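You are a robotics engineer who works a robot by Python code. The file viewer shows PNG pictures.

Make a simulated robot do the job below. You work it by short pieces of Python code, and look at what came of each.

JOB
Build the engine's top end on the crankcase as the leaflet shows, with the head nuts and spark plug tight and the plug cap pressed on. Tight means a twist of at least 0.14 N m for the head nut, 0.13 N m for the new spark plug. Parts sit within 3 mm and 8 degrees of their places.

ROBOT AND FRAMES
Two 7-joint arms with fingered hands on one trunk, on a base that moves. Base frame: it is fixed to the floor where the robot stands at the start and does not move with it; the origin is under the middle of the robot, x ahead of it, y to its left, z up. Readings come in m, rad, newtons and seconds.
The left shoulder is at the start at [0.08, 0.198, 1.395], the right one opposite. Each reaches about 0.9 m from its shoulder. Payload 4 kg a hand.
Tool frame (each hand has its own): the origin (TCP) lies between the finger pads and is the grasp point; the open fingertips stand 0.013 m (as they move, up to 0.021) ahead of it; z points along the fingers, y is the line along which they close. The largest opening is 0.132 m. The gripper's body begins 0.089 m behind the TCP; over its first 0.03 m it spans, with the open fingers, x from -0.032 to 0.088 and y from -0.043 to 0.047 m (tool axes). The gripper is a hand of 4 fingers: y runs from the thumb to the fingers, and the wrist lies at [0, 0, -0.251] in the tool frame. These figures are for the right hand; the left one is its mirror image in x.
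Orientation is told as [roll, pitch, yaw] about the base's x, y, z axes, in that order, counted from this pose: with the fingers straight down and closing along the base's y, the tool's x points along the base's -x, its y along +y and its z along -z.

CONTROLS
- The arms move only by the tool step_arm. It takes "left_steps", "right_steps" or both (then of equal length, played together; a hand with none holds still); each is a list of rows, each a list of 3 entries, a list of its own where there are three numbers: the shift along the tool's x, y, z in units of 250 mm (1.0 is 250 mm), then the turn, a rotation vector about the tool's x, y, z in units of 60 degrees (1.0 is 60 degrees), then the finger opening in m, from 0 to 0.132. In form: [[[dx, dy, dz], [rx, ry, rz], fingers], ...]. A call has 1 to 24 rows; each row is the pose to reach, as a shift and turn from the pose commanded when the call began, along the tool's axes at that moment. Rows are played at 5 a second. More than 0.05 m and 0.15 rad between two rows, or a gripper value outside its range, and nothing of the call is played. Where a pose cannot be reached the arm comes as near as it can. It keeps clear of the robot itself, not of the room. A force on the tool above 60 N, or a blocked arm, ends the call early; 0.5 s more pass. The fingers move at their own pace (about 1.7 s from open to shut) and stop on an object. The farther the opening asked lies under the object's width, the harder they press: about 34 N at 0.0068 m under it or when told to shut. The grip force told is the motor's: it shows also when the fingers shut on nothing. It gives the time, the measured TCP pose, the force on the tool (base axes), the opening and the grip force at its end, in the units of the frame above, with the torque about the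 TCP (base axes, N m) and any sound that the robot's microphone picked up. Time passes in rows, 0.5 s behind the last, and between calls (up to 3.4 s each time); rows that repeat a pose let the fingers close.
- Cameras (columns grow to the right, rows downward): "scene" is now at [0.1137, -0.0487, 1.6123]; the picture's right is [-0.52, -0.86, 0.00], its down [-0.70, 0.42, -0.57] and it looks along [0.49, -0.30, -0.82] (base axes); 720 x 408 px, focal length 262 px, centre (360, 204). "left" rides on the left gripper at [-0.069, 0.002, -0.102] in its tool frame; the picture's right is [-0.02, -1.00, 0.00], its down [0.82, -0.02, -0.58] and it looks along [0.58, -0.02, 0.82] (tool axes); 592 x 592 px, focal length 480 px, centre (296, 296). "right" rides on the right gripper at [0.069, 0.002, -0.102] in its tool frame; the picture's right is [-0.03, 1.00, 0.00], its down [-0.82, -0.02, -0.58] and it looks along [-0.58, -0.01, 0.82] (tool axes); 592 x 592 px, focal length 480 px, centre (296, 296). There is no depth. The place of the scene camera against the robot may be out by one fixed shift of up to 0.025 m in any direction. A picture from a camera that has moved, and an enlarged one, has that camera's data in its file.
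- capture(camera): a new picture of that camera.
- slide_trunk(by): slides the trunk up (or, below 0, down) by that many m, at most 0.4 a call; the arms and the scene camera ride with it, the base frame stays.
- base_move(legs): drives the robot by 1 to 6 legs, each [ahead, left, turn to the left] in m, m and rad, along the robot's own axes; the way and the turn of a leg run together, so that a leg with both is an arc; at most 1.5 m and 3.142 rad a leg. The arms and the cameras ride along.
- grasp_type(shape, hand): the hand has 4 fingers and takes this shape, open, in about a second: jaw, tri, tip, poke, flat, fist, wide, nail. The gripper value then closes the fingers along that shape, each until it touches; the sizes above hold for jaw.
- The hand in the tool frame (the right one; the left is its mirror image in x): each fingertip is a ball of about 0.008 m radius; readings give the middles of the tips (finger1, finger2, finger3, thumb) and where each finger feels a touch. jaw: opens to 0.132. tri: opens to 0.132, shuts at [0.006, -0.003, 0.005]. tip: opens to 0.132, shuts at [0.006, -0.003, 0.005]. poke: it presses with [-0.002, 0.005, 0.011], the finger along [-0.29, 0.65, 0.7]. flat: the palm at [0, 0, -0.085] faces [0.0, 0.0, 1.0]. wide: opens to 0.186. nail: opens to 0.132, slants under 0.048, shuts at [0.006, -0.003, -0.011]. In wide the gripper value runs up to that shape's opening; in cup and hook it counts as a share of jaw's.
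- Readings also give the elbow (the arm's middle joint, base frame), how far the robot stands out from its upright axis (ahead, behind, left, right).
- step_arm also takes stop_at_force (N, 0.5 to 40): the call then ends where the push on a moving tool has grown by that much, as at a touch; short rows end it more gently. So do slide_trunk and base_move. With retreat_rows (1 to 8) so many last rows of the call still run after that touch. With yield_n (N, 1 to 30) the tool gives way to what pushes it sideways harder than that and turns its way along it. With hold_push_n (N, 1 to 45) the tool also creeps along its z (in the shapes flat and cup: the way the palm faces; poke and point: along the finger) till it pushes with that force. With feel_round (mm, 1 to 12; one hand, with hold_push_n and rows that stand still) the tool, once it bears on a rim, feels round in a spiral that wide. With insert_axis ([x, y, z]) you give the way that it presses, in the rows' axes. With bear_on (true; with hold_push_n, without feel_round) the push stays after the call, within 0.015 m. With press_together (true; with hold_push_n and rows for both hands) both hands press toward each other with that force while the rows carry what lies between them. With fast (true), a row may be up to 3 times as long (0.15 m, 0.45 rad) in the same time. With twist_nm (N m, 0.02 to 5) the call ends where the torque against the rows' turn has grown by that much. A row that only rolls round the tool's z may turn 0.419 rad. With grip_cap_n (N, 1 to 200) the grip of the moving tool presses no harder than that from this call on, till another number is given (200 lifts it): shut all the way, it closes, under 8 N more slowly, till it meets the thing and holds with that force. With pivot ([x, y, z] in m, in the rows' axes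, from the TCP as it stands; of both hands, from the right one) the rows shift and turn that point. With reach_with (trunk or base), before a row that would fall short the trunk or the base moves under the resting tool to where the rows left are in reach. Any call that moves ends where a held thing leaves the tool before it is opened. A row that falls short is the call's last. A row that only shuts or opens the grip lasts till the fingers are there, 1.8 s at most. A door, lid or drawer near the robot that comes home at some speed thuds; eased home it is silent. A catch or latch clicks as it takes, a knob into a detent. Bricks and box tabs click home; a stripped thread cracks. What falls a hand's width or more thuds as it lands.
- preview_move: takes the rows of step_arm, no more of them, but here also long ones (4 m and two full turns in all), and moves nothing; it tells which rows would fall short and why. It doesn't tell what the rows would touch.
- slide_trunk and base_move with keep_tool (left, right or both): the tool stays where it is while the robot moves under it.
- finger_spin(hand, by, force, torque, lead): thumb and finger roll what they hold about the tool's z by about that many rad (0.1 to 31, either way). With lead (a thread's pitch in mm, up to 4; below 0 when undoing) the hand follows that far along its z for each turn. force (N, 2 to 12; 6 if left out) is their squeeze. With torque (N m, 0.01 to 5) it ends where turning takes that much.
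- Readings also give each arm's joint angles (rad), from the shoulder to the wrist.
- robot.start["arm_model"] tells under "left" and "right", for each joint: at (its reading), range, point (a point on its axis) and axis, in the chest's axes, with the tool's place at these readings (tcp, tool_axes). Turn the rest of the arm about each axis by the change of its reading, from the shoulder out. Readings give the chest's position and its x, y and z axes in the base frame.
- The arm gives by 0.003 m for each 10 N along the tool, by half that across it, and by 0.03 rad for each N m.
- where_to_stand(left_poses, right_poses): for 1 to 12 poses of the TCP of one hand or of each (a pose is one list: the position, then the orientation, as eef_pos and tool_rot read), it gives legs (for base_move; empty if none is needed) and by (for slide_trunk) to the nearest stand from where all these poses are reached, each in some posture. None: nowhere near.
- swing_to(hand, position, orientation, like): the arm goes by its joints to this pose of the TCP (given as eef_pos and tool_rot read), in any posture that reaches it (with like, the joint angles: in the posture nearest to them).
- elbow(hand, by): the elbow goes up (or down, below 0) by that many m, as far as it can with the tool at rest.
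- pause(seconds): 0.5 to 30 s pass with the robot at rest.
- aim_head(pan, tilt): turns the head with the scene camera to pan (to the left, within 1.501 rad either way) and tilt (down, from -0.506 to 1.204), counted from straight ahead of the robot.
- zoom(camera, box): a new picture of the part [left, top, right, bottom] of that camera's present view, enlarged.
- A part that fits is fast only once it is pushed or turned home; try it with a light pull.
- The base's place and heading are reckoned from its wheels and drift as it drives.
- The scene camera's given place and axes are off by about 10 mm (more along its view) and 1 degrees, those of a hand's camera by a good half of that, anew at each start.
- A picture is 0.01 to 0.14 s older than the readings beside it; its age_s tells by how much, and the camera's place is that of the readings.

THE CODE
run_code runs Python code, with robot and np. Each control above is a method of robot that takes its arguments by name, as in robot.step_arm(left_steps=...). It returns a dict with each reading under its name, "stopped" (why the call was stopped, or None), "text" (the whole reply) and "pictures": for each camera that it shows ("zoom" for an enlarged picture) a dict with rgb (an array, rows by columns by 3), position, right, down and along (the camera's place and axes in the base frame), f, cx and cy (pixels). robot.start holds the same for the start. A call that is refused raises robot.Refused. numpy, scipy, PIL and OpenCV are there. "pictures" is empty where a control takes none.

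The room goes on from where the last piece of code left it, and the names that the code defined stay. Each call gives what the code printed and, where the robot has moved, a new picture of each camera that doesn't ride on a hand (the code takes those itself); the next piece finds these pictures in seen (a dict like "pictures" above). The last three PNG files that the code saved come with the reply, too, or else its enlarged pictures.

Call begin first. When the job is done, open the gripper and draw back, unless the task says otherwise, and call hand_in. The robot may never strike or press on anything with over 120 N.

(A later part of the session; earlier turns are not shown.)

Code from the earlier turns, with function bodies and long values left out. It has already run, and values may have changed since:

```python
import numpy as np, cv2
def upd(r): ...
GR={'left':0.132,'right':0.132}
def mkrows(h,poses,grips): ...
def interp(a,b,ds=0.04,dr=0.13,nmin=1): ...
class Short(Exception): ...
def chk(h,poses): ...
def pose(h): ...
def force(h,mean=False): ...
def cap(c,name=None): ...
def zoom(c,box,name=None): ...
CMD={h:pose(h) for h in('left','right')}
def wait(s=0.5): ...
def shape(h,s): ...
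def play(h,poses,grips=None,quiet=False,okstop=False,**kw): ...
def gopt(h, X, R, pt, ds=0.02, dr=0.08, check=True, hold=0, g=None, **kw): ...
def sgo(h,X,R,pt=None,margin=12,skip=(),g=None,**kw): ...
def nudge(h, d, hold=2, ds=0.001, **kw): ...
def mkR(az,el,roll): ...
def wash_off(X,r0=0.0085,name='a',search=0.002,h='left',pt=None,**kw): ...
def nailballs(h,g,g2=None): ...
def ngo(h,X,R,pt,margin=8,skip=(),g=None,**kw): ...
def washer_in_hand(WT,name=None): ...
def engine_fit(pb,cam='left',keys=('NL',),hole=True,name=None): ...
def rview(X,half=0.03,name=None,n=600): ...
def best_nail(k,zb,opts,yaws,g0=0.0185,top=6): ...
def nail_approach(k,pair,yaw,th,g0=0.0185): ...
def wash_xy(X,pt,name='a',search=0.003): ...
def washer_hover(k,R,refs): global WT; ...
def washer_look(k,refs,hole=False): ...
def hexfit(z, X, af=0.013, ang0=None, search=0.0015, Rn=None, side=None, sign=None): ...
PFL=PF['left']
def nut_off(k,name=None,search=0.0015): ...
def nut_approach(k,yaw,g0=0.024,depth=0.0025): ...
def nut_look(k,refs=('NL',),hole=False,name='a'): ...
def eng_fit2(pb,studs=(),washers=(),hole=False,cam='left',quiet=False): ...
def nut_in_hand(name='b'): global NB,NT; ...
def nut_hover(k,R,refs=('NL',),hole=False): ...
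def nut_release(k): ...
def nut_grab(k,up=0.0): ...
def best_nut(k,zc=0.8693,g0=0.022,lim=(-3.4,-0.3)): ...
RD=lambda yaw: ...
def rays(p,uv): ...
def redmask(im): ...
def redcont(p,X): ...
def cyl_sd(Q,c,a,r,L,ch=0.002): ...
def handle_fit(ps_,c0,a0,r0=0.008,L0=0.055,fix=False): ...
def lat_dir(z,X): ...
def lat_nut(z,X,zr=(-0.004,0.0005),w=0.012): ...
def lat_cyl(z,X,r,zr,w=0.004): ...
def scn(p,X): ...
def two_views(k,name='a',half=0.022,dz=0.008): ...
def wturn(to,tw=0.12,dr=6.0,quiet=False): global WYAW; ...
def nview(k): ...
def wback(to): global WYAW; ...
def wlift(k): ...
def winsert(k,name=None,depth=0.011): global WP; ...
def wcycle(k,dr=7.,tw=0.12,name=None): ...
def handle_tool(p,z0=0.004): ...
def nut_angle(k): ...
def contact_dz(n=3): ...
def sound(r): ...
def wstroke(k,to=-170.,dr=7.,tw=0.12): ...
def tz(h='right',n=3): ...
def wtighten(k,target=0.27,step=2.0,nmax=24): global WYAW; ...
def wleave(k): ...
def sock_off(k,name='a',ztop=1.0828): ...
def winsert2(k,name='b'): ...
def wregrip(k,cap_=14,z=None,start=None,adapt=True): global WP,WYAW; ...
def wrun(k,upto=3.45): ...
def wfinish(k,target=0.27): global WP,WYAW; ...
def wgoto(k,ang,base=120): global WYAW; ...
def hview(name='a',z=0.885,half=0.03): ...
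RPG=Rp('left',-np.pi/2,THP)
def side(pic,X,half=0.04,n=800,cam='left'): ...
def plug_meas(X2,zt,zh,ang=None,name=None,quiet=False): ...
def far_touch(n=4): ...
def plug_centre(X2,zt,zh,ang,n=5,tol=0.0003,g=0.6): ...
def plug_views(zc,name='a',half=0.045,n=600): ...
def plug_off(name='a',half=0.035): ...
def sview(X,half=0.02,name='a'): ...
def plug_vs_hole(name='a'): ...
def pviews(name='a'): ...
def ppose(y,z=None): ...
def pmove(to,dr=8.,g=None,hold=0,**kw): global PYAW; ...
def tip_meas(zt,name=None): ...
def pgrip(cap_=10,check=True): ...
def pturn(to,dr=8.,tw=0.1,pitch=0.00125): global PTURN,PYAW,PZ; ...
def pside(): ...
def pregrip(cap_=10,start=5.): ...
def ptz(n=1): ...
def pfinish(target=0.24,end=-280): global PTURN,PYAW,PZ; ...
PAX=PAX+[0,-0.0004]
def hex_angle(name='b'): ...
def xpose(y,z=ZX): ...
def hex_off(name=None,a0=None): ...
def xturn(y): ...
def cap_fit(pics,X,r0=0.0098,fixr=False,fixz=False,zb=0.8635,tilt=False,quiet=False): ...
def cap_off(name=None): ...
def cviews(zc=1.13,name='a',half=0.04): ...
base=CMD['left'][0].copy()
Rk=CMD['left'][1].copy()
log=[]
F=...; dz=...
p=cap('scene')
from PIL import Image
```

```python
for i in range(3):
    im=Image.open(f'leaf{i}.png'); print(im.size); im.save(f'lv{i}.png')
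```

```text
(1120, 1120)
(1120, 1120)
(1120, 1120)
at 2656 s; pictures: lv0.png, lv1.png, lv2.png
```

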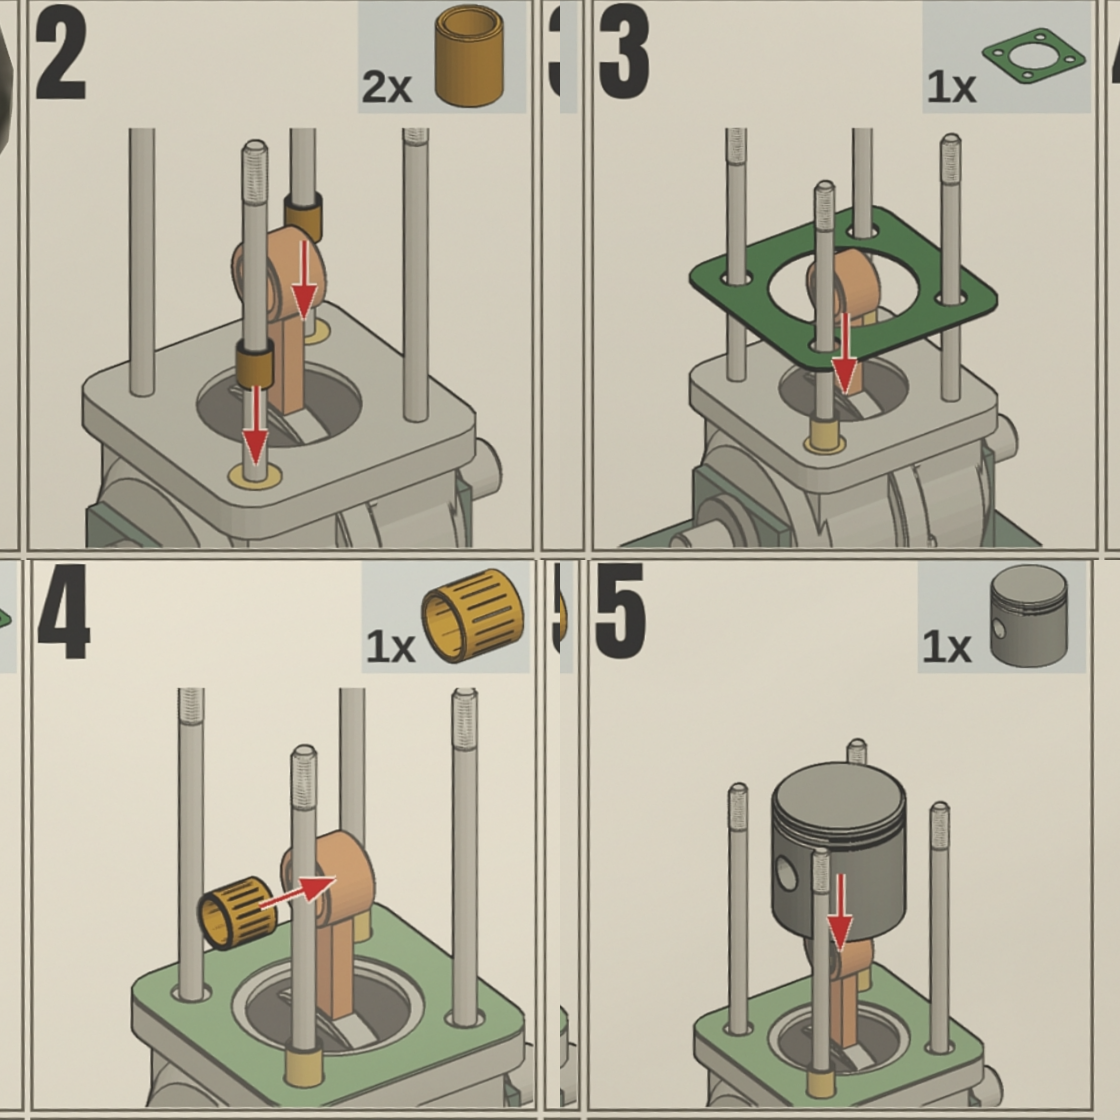

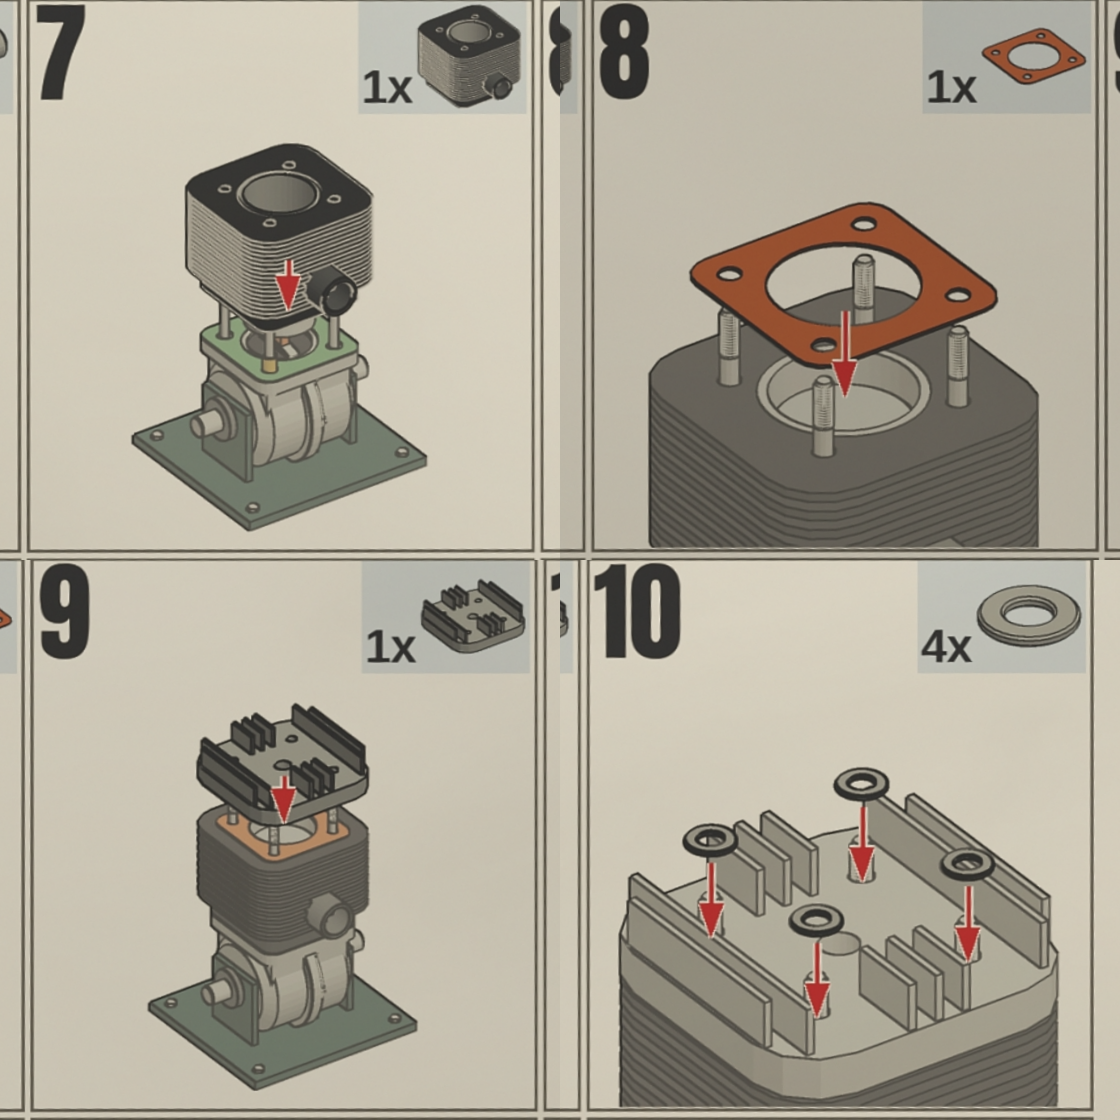

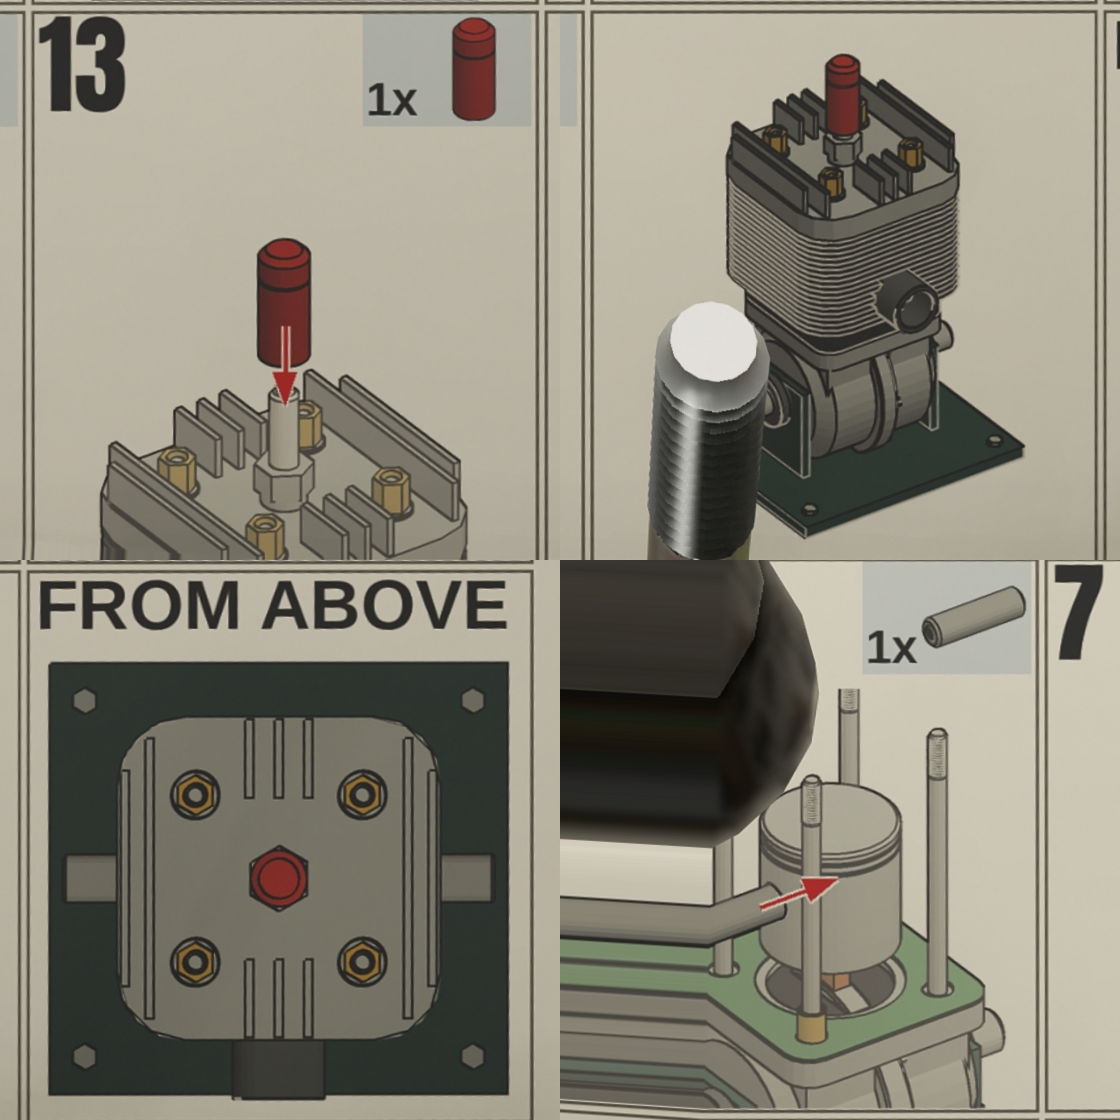

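```python
im=Image.open('leaf2.png').crop((790,40,900,190)).resize((660,900),Image.LANCZOS); im.save('lcap.png')
```

```text
at 2656 s; pictures: lcap.png
```

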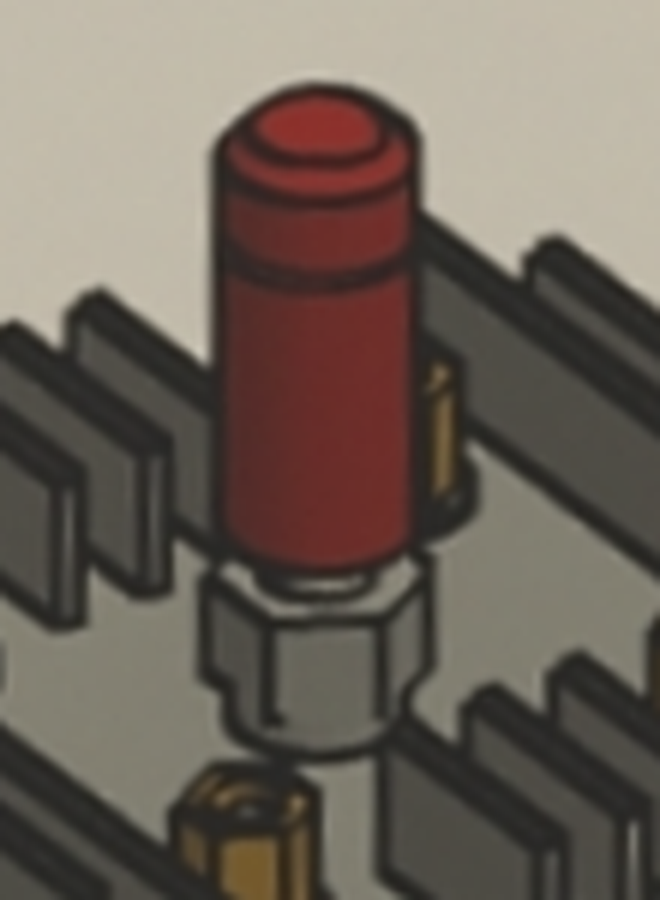

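```python
print(RPG,PFL,PAX)
CMD['left']=pose('left')
r=nudge('left',[0,0,0.012],ds=0.006)
r=shape('left','tip'); print(r['stopped'],pose('left'))
```

```text
[[-0.      1.      0.    ]
 [ 0.9903  0.     -0.1392]
 [-0.1392 -0.     -0.9903]] [0.018 0.    0.005] [ 0.6682 -0.1163]
L t=2656.8 pos [ 0.6718 -0.1152  1.1925] rpy [ 0.008  0.005 -1.574] F [-0.1 -0.1 -0.6]  T [ 0.05 -0.01  0.  ] w 0.0001 gf 0.0
   | left hand out of reach, approached as far as the arm can: row 2 (row 2: joint 4, 6 at its end (1 is at the shoulder); short by 0.004 m and 0.0 rad)
None (array([ 0.6717, -0.1151,  1.1922]), array([[ 0.0037,  1.    ,  0.008 ],
       [ 1.    , -0.0037,  0.005 ],
       [ 0.005 ,  0.008 , -1.    ]]))
at 2658 s; pictures: scene
```

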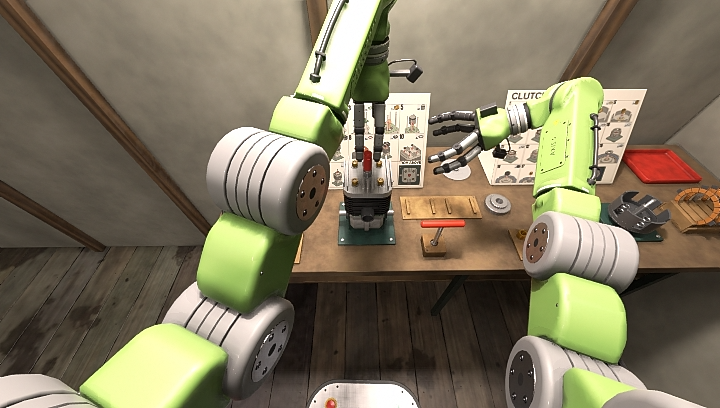

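```python
r=gopt('left',np.r_[PAX,1.165],RPG,PFL,ds=0.01,dr=0.05,g=0.042,hold=4)
r=gopt('left',np.r_[PAX,1.124],RPG,PFL,ds=0.005,g=0.042,hold=2,stop_at_force=3)
print(r['stopped'], r['left_fingertips'], r.get('left_touch'))
cviews(1.12,'a',0.045)
```

```text
L t=2659.6 pos [ 0.6661 -0.1341  1.1735] rpy [ 0.002 -0.141 -1.573] F [-0.3 -0.7 -0.5] mF [ 0.05  0.14 -0.23] T [-0.   -0.03 -0.02] w 0.0421 gf 0.1
L t=2662.0 pos [ 0.6687 -0.133   1.1284] rpy [-0.001 -0.141 -1.564] F [-0.3  0.3 -0.4] mF [-0.35  0.04 -0.18] T [-0.01 -0.03 -0.03] w 0.0426 gf 0.0
None [[-0.0176, 0.0293, 0.005], [0.0178, 0.0282, 0.0049], [0.0176, -0.0291, 0.0041], [-0.0182, -0.0296, 0.0057]] None
at 2662 s; pictures: scene, a.png
```

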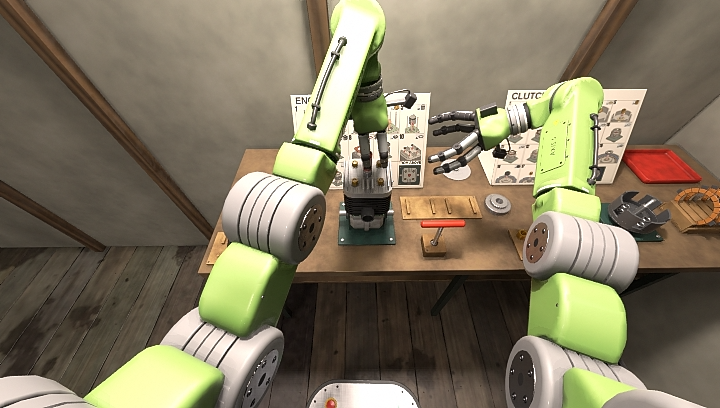

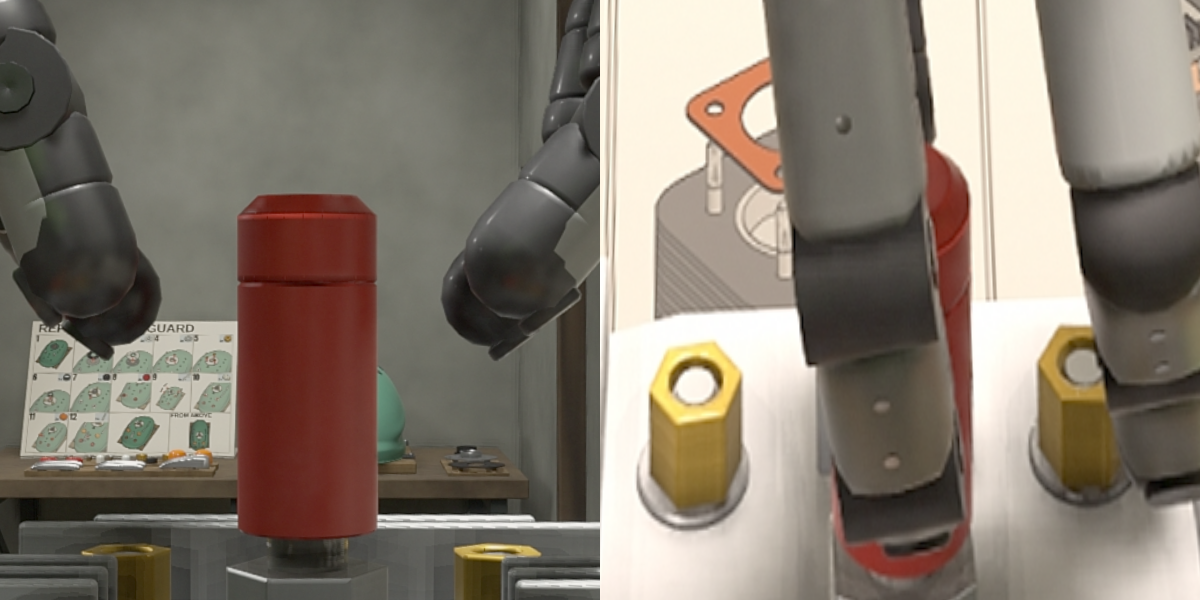

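```python
r=play('left',[CMD['left']]*2,0.0,grip_cap_n=5)
for i in range(3):
    r=wait(0.8)
print(r['left_fingertips'], r.get('left_touch'), force('left',True), {k:v for k,v in r.items() if 'left' in k and ('open' in k or 'grip' in k)})
cviews(1.12,'a',0.045)
```

```text
L t=2667.4 pos [ 0.6688 -0.133   1.1283] rpy [-0.001 -0.141 -1.564] F [ 0.2  0.  -0.6] mF [ 0.25  0.1  -0.46] T [-0.02 -0.03  0.01] w 0.0057 gf 4.6
   | left_touch: [-, [0.0172, 0.0109, 0.005], [0.0171, -0.0102, 0.0055], -]
[[-0.0177, 0.0049, 0.0047], [0.0181, 0.0178, 0.0046], [0.018, -0.0162, 0.0057], [-0.0183, -0.0069, 0.0052]] [None, [0.018, 0.0117, 0.005], [0.0181, -0.0099, 0.0053], None] [ 0.4313  0.3067 -0.47  ] {'left_gripper_width': 0.0057, 'left_grip_force': 4.9}
at 2670 s; pictures: scene, a.png
```

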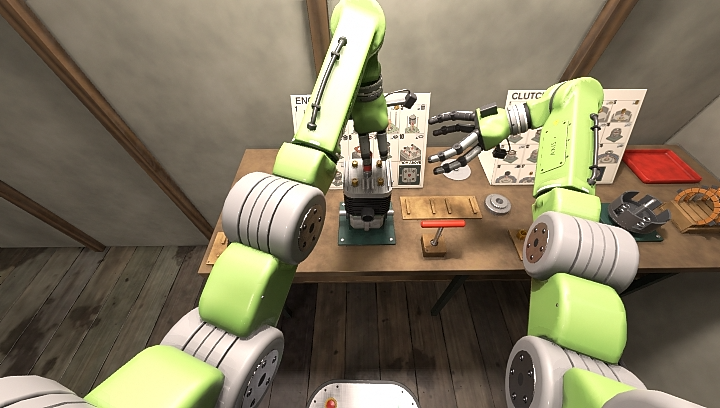

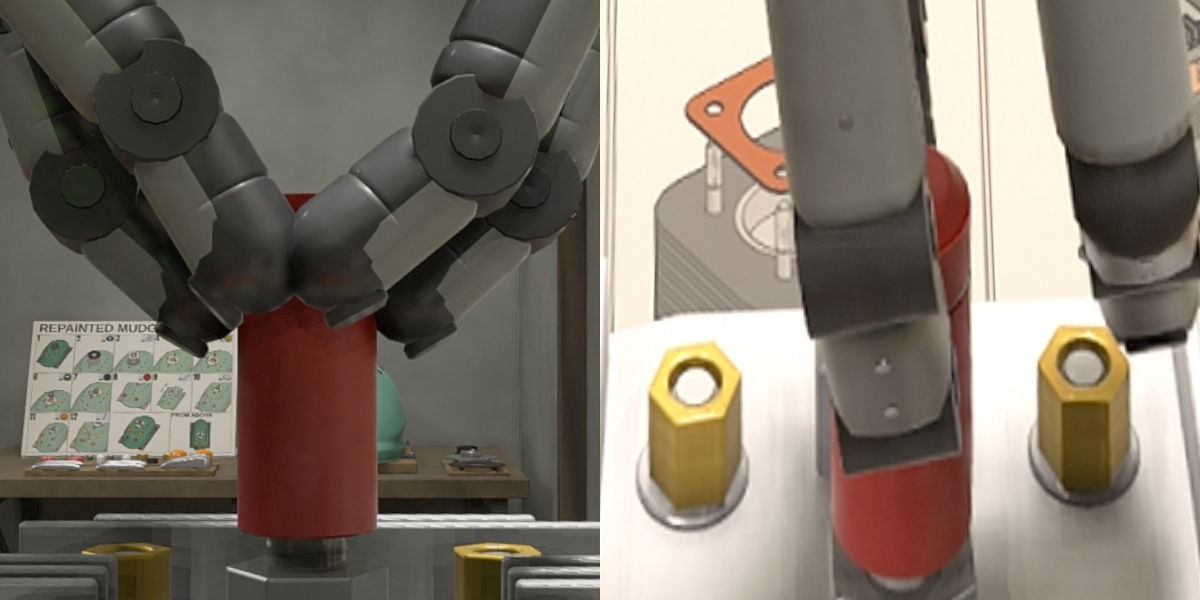

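```python
wait(1.0); f0=force('left',True); print('f0',f0); up=0
for i in range(8):
    r=nudge('left',[0,0,0.0004],hold=2,quiet=True); up+=0.0004
    r2=wait(0.8); f=force('left',True)-f0; print(round(up*1e3,1),f.round(2),pose('left')[0], [l for l in (r['text']+r2['text']).split('\n') if 'heard' in l])
    if f[2]<-1.5: break
cviews(1.12,'a',0.045)
r=nudge('left',[0,0,-up],hold=2); wait(0.8); print(force('left',True)-f0)
```

```text
f0 [ 0.2945  0.2334 -0.88  ]
0.4 [ 0.08 -0.2   0.18] [ 0.6688 -0.133   1.1283] []
0.8 [0.33 0.24 0.11] [ 0.6688 -0.133   1.1283] []
1.2 [ 0.14  0.2  -1.42] [ 0.6686 -0.1332  1.1288] []
1.6 [ 0.28  0.48 -1.27] [ 0.6686 -0.1332  1.1288] []
2.0 [ 0.15  0.77 -2.28] [ 0.6681 -0.1334  1.1308] []
L t=2679.2 pos [ 0.6687 -0.1332  1.1295] rpy [-0.001 -0.141 -1.564] F [ 1.8  0.7 -0.2] mF [ 0.72  0.9  -0.5 ] T [ 0.02 -0.03  0.01] w 0.0056 gf 5.2
   | left_touch: [-, [0.0169, 0.0109, 0.0046], [0.0177, -0.0097, 0.0049], -]
[0.3793 0.3972 1.17  ]
at 2680 s; pictures: scene, a.png
```

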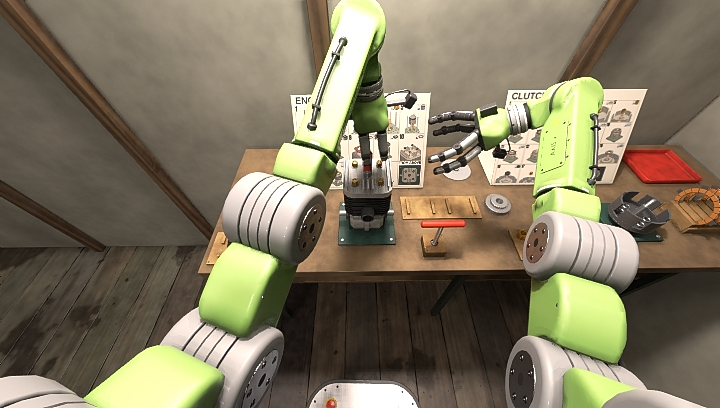

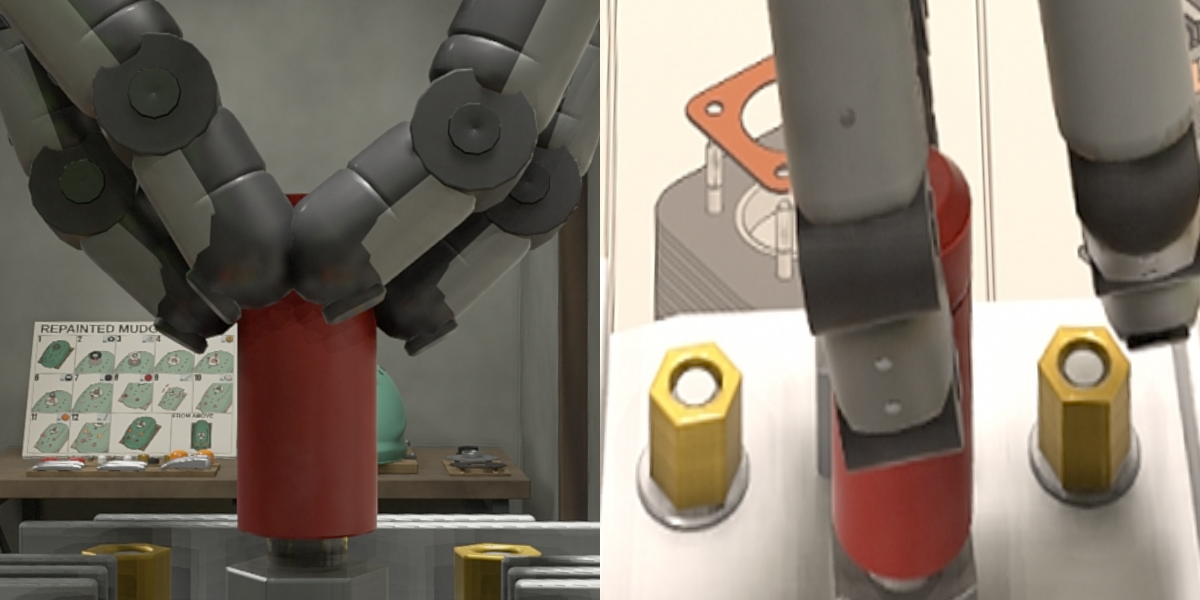

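```python
r=play('left',[CMD['left']]*2,0.045)
r=wait(0.8); print(r['left_fingertips'], r.get('left_touch'))
r=gopt('left',np.r_[PAX,1.168],RPG,PFL,ds=0.006,g=0.045,hold=1,stop_at_force=3); print(r['stopped'])
cviews(1.115,'a',0.05)
```

```text
L t=2681.2 pos [ 0.669  -0.133   1.1293] rpy [ 0.    -0.143 -1.564] F [-0.5 -0.5 -0.3] mF [0.32 0.27 0.18] T [ 0.01  0.02 -0.01] w 0.045 gf 0.1
[[-0.0183, 0.0304, 0.0063], [0.0176, 0.0304, 0.0055], [0.0179, -0.0301, 0.0045], [-0.0183, -0.0301, 0.0048]] None
L t=2684.3 pos [ 0.6683 -0.1332  1.1766] rpy [ 0.001 -0.142 -1.573] F [-0.  -0.7  1.1]  T [0.01 0.01 0.  ] w 0.045 gf 0.0
None
at 2684 s; pictures: scene, a.png
```

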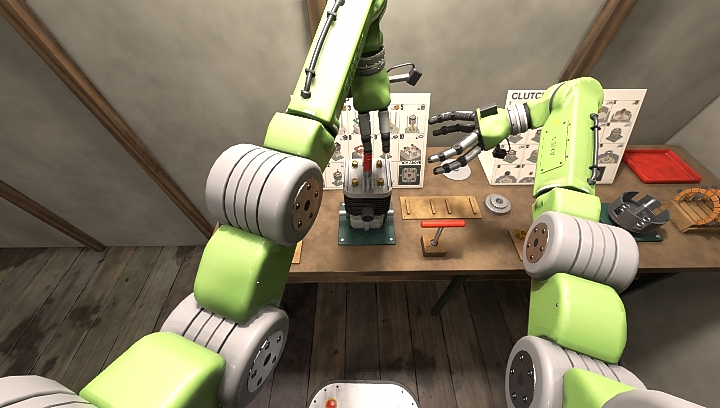

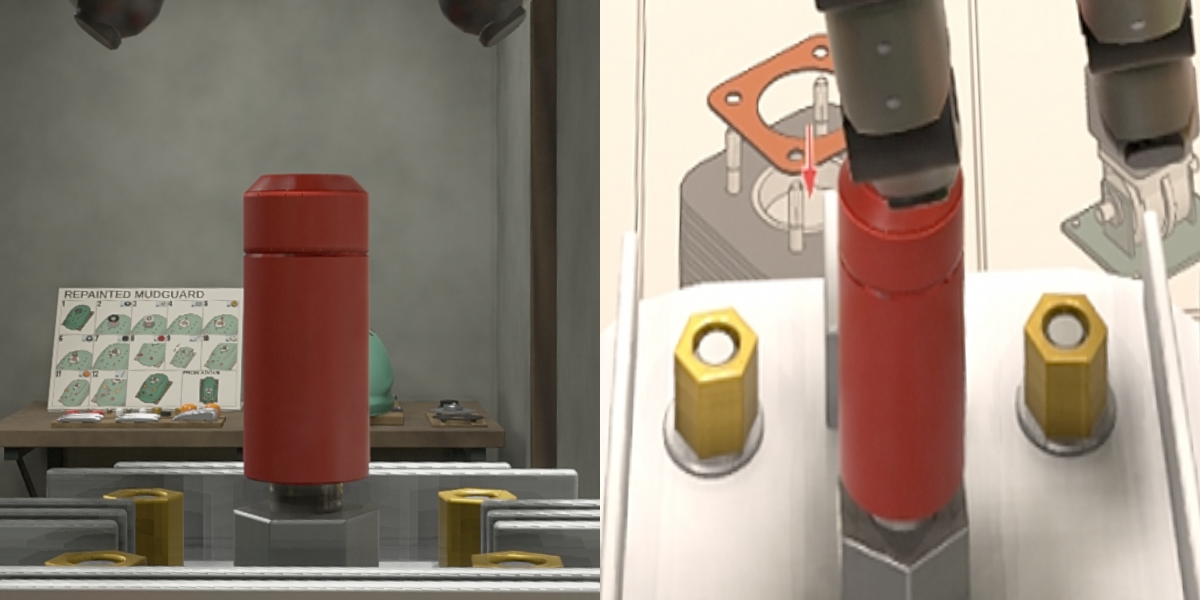

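```python
try:
    r=sgo('left',[0.645,0.02,1.168],RPG,PFL,g=0.045)
    r=sgo('left',[0.62,0.17,1.16],RPG,PFL,g=0.045)
    r=shape('left','jaw'); print(pose('left'))
except Exception as e: print('EXC',repr(e))
```

```text
EXC Short('left hand would fall short: row 4, 5 (row 4: joint 4, 6 at its end (1 is at the shoulder); short by 0.029 m and 0.0 rad; the last pose is in reach with the trunk moved by 0.05 m; with reach_with the robot looks for a place from which the rows are in reach)')
at 2684 s; pictures: scene
```

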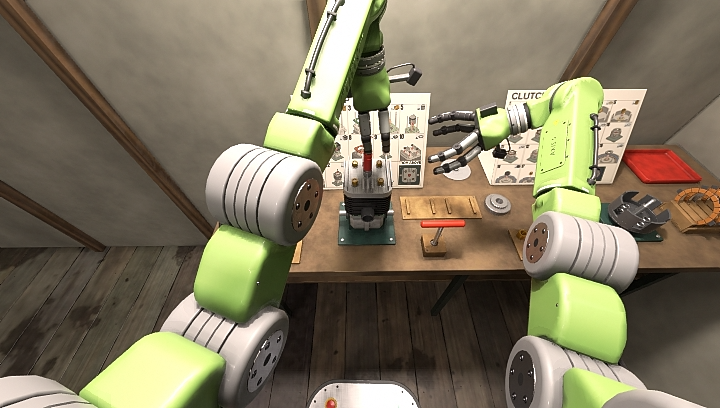

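```python
r=upd(robot.slide_trunk(by=0.07)); print(r['stopped'],pose('left')[0],pose('right')[0])
CMD['left']=pose('left'); CMD['right']=pose('right')
def pv(h,X,R):
    ps_=interp(pose(h),(np.array(X,float),R),0.03,0.11)
    try: chk(h,ps_); return 'ok'
    except Short as e: return str(e)[:200]
for X,R in (([0.68,0.17,1.20],RPG),([0.66,0.2,1.22],mkR(0,50,180)),([0.70,0.2,1.20],mkR(-20,60,90)),([0.70,0.2,1.2],RD(-90))):
    print(X,pv('left',X,R))
Rr=pose('right')[1]
for X in ([0.62,-0.38,1.21],[0.65,-0.36,1.22],[0.6,-0.33,1.22]): print(X,pv('right',X,Rr))
```

```text
None [ 0.6679 -0.134   1.244 ] [ 0.6962 -0.276   1.2038]
[0.68, 0.17, 1.2] ok
[0.66, 0.2, 1.22] ok
[0.7, 0.2, 1.2] left hand would fall short: row 21, 22, 23, 24 (row 21: joint 3, 7 at its end (1 is at the shoulder); short by 0.012 m and 0.105 rad; another posture of the arm reaches the last pose; with reach_with 
[0.7, 0.2, 1.2] ok
[0.62, -0.38, 1.21] ok
[0.65, -0.36, 1.22] ok
[0.6, -0.33, 1.22] ok
at 2686 s; pictures: scene
```

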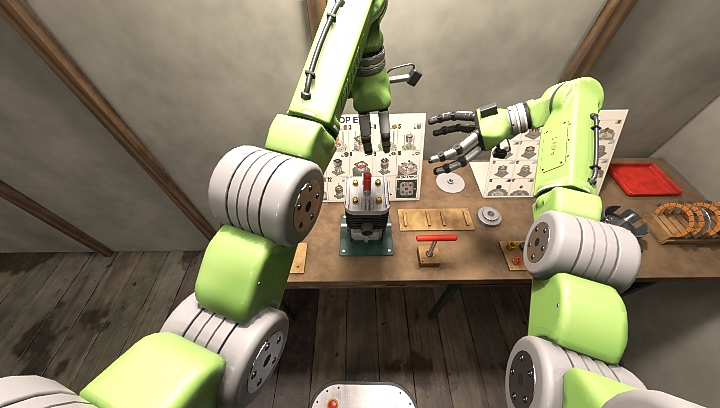

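```python
r=sgo('left',[0.68,0.17,1.20],RPG,g=0.045)
r=shape('left','jaw'); print(r['stopped'])
r=sgo('right',[0.62,-0.38,1.21],Rr,g=0.12); print(r['stopped'])
p=cap('scene'); Image.fromarray(p['rgb']).resize((1440,816),Image.LANCZOS).save('scene_now.png')
z=zoom('scene',[250,140,560,290],'final_table')
z=zoom('scene',[325,160,410,260],'final_engine')
```

```text
L t=2689.2 pos [0.6815 0.1702 1.2021] rpy [-0.001 -0.141 -1.575] F [-0.7  0.3  0.8]  T [-0.01 -0.04 -0.01] w 0.045 gf 0.2
None
R t=2692.3 pos [ 0.6207 -0.3799  1.21  ] rpy [-0.007 -1.054  1.402] F [-0.6 -0.1  0.7]  T [ 0.01  0.04 -0.03] w 0.1208 gf 0.1
None
at 2692 s; pictures: scene, scene_now.png, final_table.png, final_engine.png
```

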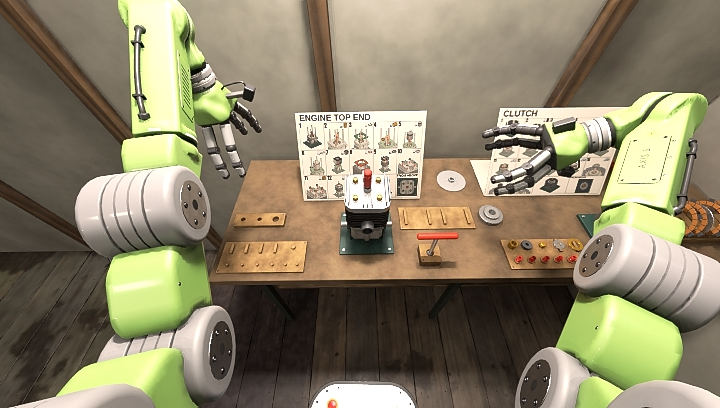

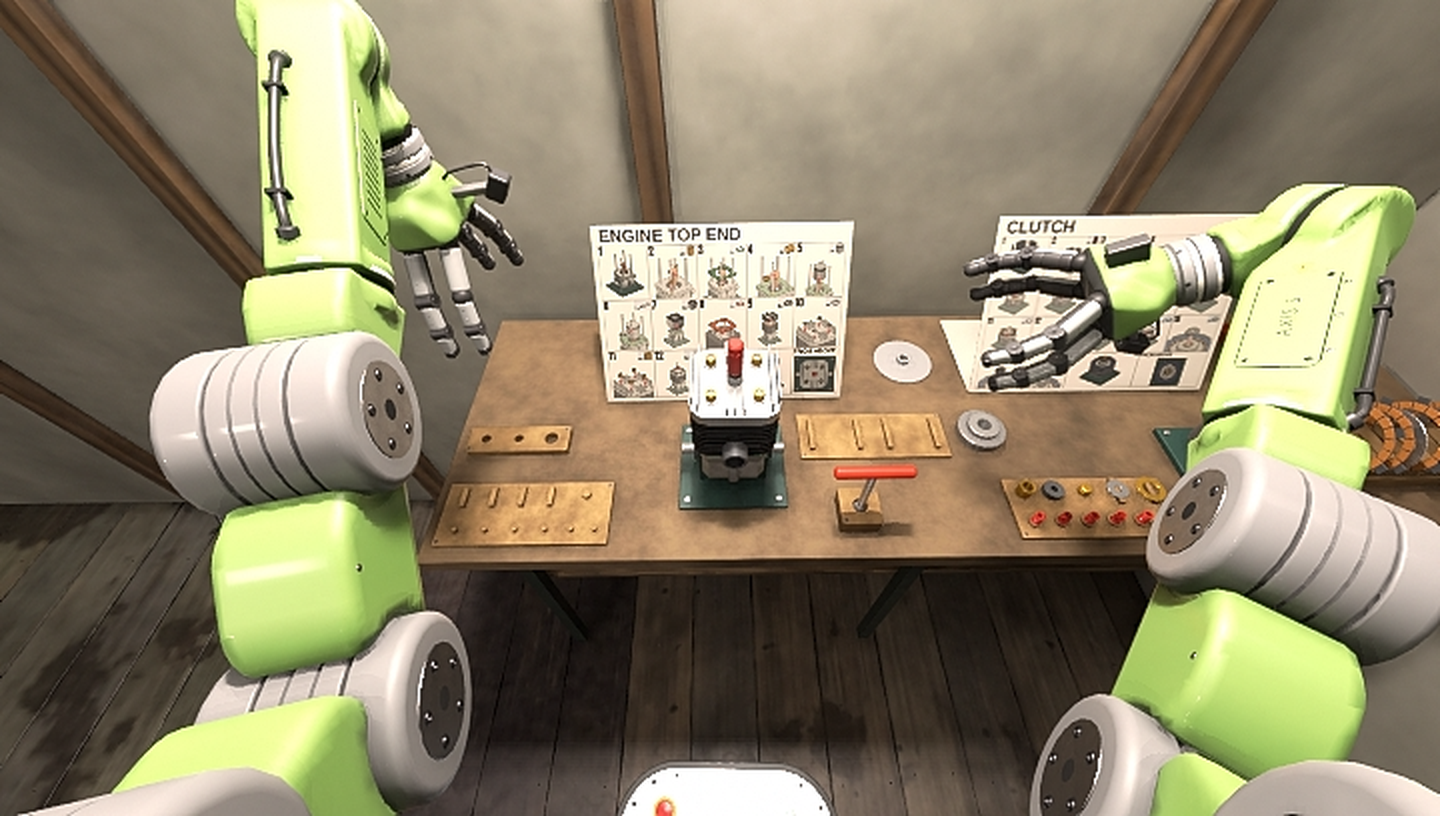

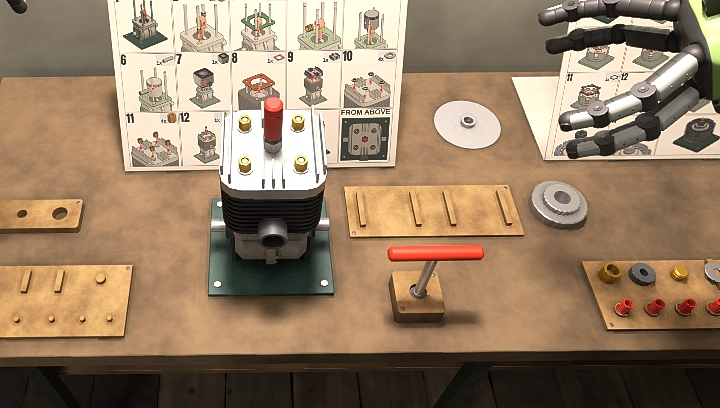

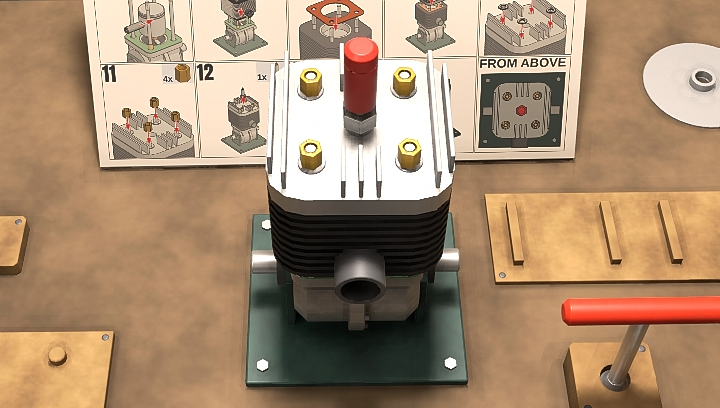

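```python
s0=robot.start['pictures']['scene']['rgb']
Image.fromarray(np.asarray(s0).astype(np.uint8)).resize((1440,816),Image.LANCZOS).save('scene_start.png')
r=wait(2.0); print(r['text'][:600])
```

```text
time: 2694.3
left_eef_pos: [0.7005, 0.0106, 1.2026]
left_tool_rot: [-0.001, -0.141, -1.805]
left_force: [-1.0, -0.1, 0.3]
left_mean force: [-0.05, 0.05, 0.05]
left_wrist_torque: [-0.03, 0.02, 0.01]
left_gripper_width: 0.132
left_grip_force: 0.1
left_shape: jaw
left_fingertips: [[-0.0178, 0.0735, 0.0053], [0.0185, 0.0733, 0.0058], [0.0179, -0.0749, 0.0045], [-0.0184, -0.0743, 0.0057]]
left_joint angles: [0.234, 0.621, 1.349, 0.065, 1.44, -2.85, 1.152]
left_elbow: [0.4161, 0.0504, 1.3501]
right_eef_pos: [0.5178, -0.5116, 1.2099]
right_tool_rot: [-0.007, -1.054, 1.169]
right_force: [0.2, -0.7, 0.
at 2694 s; pictures: scene, scene_start.png
```

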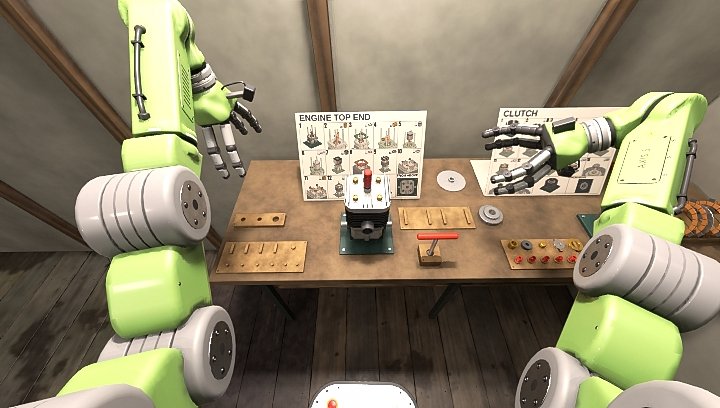

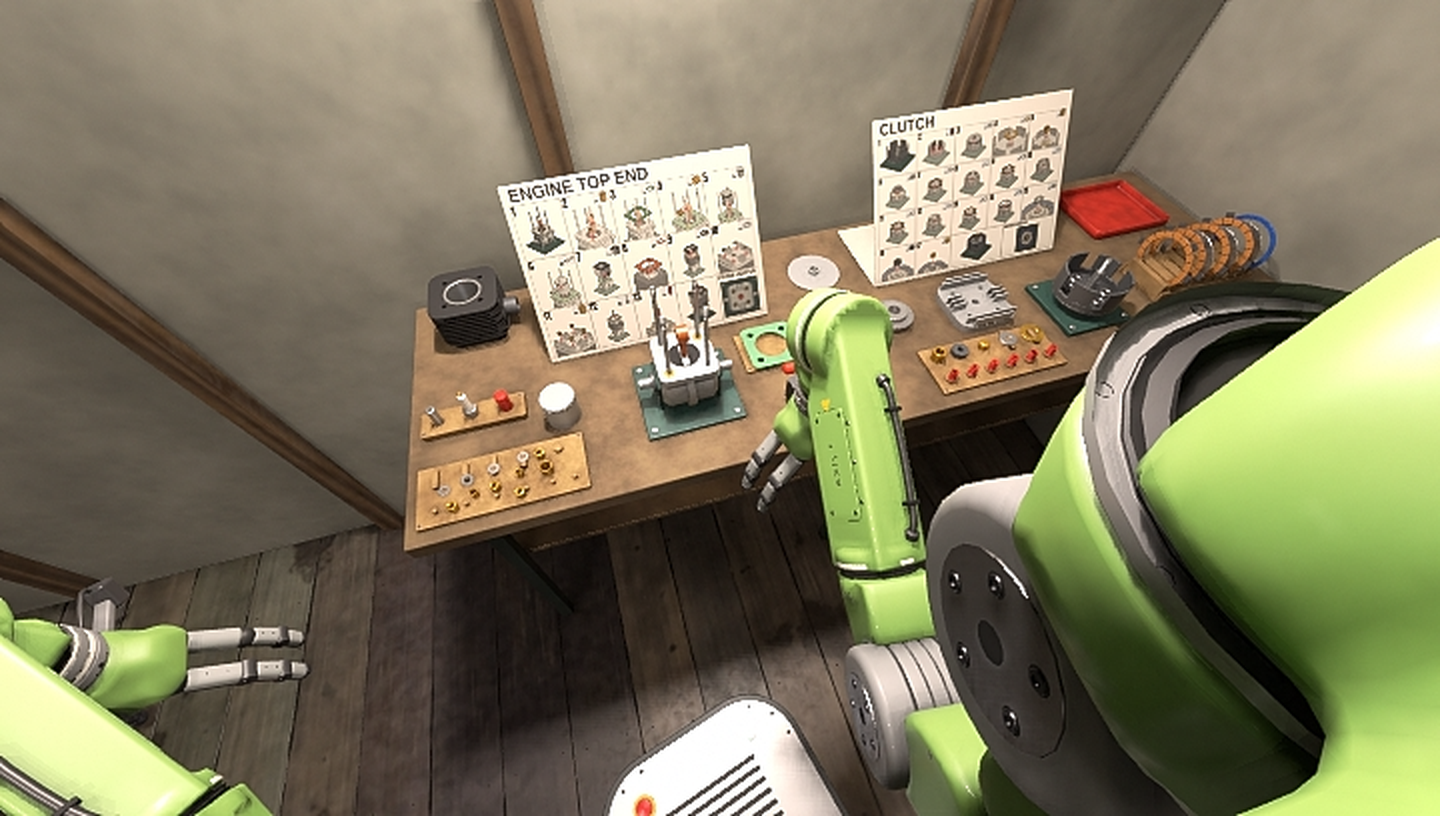

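Request:
hand_in()

```text
Handed in.
```

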